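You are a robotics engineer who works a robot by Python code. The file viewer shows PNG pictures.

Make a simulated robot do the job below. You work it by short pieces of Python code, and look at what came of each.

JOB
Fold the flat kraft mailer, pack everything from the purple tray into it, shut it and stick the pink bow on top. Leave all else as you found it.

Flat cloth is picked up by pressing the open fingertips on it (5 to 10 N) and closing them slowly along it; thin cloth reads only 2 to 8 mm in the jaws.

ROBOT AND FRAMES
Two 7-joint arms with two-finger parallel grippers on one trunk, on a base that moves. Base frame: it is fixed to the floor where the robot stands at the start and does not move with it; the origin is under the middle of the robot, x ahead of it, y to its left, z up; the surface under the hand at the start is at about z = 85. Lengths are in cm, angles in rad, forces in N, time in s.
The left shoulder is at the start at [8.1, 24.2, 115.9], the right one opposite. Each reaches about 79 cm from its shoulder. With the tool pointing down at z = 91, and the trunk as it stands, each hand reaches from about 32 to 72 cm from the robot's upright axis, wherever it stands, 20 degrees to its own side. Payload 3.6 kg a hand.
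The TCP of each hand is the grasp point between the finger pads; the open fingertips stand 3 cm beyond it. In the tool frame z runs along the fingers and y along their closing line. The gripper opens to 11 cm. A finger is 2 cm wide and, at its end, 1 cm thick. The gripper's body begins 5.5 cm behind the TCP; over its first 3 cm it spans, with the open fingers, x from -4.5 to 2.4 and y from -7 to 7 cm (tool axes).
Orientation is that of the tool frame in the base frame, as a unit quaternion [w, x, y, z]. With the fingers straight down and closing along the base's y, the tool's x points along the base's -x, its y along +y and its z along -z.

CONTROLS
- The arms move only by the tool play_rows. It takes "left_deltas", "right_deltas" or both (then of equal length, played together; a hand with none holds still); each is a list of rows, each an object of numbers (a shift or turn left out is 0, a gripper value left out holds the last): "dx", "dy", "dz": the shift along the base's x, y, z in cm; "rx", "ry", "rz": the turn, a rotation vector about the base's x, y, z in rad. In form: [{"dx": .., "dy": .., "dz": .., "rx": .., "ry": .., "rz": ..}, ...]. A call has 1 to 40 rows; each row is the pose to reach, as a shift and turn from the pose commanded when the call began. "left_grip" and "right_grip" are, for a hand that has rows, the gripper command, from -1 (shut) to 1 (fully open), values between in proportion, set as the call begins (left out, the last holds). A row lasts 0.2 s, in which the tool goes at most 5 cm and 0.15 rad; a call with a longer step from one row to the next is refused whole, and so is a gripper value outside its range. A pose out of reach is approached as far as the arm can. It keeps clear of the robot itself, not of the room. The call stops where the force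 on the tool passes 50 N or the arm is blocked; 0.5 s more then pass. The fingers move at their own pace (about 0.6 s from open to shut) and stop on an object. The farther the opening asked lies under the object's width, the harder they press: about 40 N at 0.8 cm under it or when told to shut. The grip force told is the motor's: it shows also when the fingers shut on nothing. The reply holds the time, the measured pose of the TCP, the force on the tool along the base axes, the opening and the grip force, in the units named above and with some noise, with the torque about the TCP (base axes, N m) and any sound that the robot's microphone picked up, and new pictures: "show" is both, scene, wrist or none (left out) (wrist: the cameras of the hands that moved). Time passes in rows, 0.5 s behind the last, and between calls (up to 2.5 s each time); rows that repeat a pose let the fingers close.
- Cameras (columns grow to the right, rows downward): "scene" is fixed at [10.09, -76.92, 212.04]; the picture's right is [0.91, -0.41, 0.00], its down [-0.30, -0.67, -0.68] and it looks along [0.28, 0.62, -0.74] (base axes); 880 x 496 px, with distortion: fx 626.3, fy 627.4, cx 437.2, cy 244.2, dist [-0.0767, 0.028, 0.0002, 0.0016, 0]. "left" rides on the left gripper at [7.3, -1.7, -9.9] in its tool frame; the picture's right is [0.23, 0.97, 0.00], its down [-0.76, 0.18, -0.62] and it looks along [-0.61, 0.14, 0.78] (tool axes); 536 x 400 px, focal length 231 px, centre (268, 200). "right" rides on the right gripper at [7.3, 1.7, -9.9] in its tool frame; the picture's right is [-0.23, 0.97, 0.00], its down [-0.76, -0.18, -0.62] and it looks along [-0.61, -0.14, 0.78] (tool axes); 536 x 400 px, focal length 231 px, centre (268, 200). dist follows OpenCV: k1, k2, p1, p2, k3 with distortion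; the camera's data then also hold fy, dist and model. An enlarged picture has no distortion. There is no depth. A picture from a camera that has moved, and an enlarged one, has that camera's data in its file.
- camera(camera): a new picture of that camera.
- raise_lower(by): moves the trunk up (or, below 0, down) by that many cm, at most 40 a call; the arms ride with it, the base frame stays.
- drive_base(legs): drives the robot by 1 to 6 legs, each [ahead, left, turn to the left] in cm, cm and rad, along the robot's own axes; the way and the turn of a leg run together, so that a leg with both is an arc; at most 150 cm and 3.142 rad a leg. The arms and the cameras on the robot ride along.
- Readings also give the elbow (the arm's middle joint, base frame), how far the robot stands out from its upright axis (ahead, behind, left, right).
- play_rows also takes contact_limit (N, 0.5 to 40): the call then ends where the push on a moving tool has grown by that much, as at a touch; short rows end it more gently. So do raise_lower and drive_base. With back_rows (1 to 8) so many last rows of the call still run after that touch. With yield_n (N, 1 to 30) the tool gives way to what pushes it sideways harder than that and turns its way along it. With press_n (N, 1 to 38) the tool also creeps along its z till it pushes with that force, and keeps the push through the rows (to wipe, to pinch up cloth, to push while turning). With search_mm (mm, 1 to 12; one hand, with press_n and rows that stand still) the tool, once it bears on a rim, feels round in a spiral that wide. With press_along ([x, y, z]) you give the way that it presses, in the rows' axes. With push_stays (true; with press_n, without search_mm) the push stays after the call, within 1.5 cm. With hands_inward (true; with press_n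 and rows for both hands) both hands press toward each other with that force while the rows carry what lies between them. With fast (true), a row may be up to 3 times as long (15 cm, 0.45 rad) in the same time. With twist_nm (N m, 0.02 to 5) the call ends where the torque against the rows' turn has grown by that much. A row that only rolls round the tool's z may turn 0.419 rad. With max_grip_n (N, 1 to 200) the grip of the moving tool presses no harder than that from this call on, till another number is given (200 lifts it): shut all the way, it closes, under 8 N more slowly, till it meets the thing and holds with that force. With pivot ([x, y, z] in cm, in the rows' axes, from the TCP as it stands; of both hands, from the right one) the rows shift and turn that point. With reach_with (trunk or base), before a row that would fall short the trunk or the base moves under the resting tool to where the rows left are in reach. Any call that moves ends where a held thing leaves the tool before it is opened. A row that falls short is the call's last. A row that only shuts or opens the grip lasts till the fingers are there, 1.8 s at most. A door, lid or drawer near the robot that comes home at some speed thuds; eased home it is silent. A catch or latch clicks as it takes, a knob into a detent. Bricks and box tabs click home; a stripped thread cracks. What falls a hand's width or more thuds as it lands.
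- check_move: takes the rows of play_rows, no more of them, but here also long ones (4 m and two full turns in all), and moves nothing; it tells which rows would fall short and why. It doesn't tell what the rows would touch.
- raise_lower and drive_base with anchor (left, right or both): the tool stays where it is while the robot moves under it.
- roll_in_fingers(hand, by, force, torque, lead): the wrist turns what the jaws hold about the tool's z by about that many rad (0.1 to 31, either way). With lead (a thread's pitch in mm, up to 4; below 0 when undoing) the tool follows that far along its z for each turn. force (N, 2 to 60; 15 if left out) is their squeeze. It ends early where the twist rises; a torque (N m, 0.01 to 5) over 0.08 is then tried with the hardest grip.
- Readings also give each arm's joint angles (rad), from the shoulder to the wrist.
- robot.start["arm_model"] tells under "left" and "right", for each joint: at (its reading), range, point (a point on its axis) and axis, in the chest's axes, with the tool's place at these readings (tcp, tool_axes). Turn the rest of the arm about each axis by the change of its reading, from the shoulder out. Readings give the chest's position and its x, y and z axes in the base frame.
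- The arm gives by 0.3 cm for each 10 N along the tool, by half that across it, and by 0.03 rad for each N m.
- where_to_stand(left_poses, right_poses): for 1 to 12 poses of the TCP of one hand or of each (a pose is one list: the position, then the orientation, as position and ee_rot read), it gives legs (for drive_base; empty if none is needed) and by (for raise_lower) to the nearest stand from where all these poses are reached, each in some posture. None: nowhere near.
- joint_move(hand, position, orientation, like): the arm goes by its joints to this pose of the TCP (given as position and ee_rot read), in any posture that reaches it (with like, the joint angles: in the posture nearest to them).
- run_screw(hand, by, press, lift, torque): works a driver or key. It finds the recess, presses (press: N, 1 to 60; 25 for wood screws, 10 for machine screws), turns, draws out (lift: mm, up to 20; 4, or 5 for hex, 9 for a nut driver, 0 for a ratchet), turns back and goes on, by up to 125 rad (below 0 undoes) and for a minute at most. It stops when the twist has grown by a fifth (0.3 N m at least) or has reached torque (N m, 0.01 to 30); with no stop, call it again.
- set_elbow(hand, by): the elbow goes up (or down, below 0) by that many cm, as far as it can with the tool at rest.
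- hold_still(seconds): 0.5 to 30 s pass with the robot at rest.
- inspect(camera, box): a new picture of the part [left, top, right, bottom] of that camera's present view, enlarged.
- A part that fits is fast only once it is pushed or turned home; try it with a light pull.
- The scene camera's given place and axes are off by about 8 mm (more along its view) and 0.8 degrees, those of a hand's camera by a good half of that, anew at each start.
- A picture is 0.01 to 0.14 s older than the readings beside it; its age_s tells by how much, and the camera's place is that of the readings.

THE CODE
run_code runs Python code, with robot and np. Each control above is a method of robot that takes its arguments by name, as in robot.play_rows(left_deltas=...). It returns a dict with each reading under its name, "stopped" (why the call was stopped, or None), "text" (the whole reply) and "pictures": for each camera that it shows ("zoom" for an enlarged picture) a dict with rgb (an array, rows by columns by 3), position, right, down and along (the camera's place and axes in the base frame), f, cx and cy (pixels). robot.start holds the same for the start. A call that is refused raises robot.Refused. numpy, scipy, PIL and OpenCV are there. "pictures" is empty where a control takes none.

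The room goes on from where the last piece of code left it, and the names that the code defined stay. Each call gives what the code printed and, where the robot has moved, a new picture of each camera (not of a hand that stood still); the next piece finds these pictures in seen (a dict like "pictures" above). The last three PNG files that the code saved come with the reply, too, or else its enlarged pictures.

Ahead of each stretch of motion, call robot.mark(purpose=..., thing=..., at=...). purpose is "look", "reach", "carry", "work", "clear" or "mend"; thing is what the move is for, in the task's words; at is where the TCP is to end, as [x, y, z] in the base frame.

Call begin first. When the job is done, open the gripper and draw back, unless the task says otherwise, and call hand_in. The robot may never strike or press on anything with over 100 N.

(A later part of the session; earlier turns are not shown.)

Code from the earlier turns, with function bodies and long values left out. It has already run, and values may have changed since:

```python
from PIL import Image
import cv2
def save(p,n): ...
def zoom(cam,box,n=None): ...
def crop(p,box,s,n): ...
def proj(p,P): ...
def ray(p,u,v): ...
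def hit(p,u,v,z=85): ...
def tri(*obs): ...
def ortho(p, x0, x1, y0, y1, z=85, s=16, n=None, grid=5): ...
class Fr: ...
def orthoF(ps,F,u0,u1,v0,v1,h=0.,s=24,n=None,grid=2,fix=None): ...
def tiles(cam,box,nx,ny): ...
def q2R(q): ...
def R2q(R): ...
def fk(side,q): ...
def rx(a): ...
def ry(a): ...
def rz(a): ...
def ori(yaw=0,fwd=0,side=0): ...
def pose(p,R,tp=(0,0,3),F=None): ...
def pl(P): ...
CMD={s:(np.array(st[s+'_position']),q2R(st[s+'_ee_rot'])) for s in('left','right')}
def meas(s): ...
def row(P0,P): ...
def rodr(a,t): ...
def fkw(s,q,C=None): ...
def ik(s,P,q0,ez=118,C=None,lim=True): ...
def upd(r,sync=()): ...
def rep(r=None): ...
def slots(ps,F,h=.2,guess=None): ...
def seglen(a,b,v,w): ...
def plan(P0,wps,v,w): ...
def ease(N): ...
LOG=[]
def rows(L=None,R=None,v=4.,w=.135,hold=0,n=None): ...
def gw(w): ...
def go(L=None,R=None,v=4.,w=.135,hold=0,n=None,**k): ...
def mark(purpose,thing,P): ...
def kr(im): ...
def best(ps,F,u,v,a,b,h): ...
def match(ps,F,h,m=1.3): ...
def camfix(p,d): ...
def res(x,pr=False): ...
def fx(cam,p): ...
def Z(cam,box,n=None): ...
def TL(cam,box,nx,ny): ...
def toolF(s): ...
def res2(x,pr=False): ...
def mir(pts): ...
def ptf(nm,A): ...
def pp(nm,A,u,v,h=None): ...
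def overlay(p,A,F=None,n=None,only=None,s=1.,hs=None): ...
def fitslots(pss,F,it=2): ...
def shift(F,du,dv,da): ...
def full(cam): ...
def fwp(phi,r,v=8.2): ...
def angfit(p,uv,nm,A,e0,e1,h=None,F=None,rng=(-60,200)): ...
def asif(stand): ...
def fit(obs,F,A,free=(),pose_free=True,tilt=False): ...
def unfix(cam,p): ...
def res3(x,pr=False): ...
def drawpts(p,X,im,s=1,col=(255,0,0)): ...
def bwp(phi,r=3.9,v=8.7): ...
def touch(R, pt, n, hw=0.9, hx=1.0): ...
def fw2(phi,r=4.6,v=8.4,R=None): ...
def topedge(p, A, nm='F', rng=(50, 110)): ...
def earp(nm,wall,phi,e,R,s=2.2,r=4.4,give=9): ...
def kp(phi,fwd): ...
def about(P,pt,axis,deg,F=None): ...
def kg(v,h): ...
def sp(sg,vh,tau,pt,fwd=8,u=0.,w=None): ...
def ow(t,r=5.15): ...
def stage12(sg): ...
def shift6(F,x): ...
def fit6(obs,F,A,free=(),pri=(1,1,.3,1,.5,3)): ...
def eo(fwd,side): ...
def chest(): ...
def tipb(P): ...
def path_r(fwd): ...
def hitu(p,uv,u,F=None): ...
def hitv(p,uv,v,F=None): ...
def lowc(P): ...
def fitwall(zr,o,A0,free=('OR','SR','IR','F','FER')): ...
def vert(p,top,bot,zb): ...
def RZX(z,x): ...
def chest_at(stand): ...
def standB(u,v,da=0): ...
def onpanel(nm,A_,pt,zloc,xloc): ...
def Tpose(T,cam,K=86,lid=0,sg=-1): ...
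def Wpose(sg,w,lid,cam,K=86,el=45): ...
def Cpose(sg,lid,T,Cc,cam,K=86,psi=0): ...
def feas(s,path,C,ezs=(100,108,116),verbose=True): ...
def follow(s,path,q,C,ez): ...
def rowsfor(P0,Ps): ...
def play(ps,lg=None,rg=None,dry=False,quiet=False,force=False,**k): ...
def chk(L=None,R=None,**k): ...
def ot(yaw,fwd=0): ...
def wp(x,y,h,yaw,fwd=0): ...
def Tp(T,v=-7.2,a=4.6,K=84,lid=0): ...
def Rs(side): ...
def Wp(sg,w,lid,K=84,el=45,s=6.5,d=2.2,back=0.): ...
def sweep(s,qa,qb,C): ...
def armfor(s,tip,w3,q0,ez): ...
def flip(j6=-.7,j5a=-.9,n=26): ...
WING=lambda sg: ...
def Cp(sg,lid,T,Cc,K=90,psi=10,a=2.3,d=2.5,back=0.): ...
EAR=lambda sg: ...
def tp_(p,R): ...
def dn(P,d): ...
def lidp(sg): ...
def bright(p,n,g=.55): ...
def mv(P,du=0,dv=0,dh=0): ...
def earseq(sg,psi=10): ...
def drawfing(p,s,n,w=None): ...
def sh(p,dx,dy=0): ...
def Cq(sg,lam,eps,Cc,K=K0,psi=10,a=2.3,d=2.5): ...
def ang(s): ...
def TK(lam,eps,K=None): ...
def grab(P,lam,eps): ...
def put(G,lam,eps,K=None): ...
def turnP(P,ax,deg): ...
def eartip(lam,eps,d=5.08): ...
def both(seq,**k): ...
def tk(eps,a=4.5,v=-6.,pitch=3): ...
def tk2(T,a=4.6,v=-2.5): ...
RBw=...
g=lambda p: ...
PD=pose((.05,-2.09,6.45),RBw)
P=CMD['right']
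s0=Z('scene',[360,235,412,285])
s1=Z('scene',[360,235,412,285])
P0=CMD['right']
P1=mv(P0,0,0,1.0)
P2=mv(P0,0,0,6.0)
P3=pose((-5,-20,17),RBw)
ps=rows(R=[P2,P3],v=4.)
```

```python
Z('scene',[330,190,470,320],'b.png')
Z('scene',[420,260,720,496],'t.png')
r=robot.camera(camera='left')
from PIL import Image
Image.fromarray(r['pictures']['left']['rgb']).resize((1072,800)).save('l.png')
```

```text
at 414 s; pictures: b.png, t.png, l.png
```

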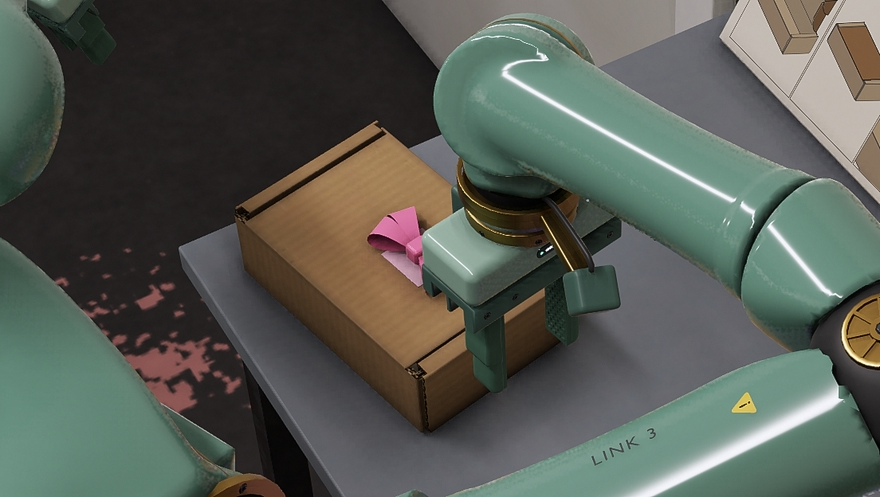

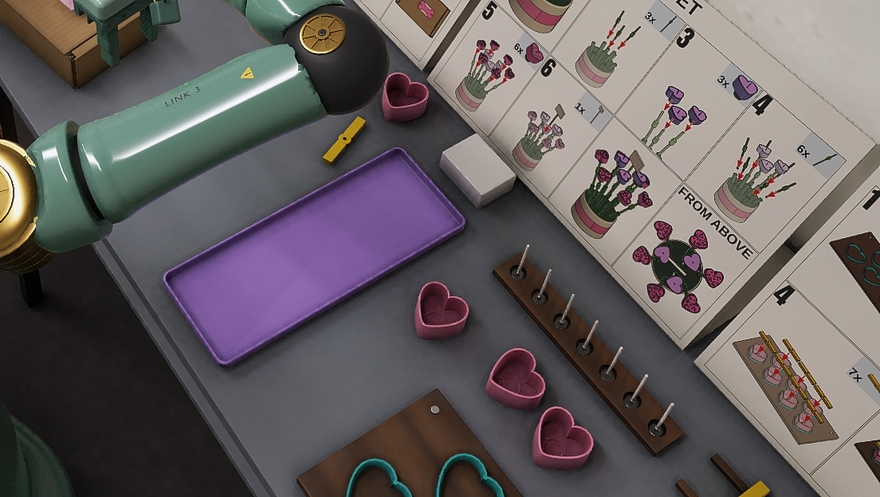

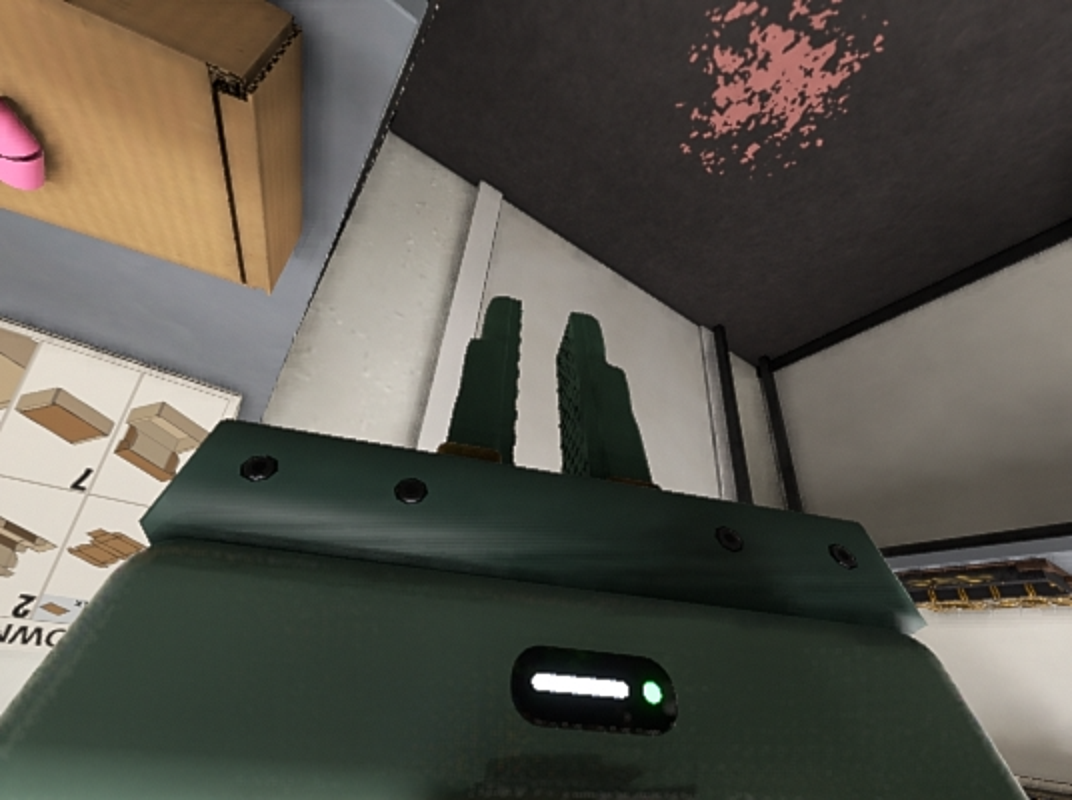

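```python
mark('clear','kraft mailer',CMD['right'])
r=play({'left':[CMD['left']],'right':[CMD['right']]},lg=11,rg=11)
Z('scene',[330,190,470,320],'b.png')
```

```text
left tip [-8.14 22.5  14.37] F [ 0.5  0.3 -0.1] T [-0.    0.02 -0.02] w 10.97 gf 0.0 q [ 1.16  1.07 -0.74  2.35  2.08 -2.28  1.88] el [ -4.  57. 109.]
right tip [ -5.12 -19.9   16.18] F [ 0.4 -0.  -0.4] T [-0.01  0.    0.01] w 10.99 gf 0.2 q [ 2.19  0.72 -1.81  2.2   2.41 -1.72  0.58] el [ 50. -20. 126.]
  | left joints allow a turn about the tool's z of: [5.236, -1.222]
  | right joints allow a turn about the tool's z of: [3.142, -4.363]
  | stops so far: 1, the hardest at 73 N
at 416 s; pictures: scene, right, left, b.png
```

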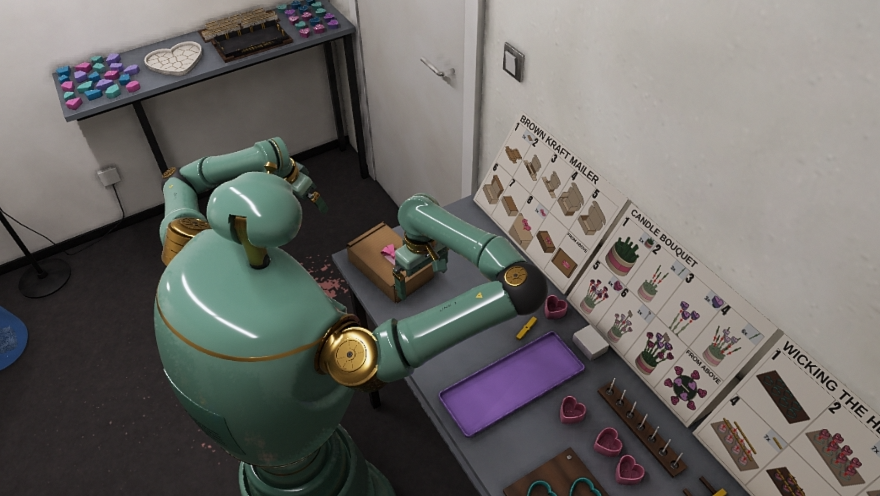

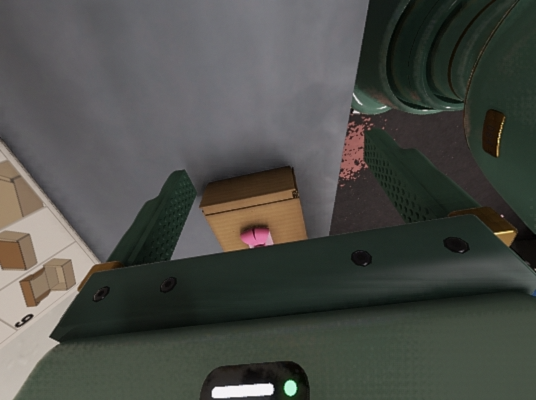

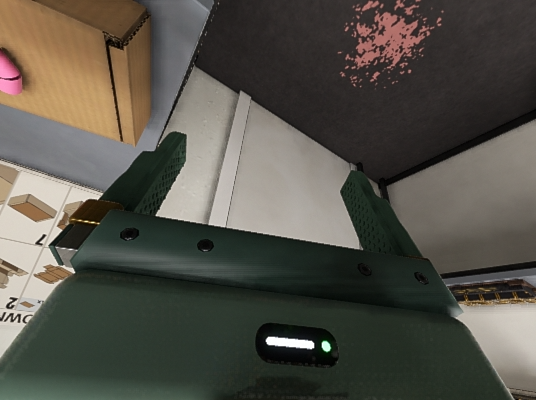

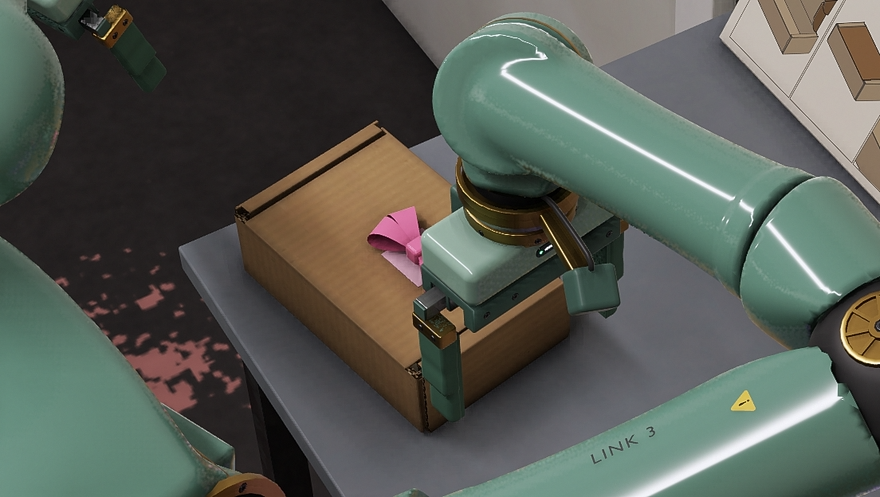

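Request:
hand_in()

```text
Handed in.
```

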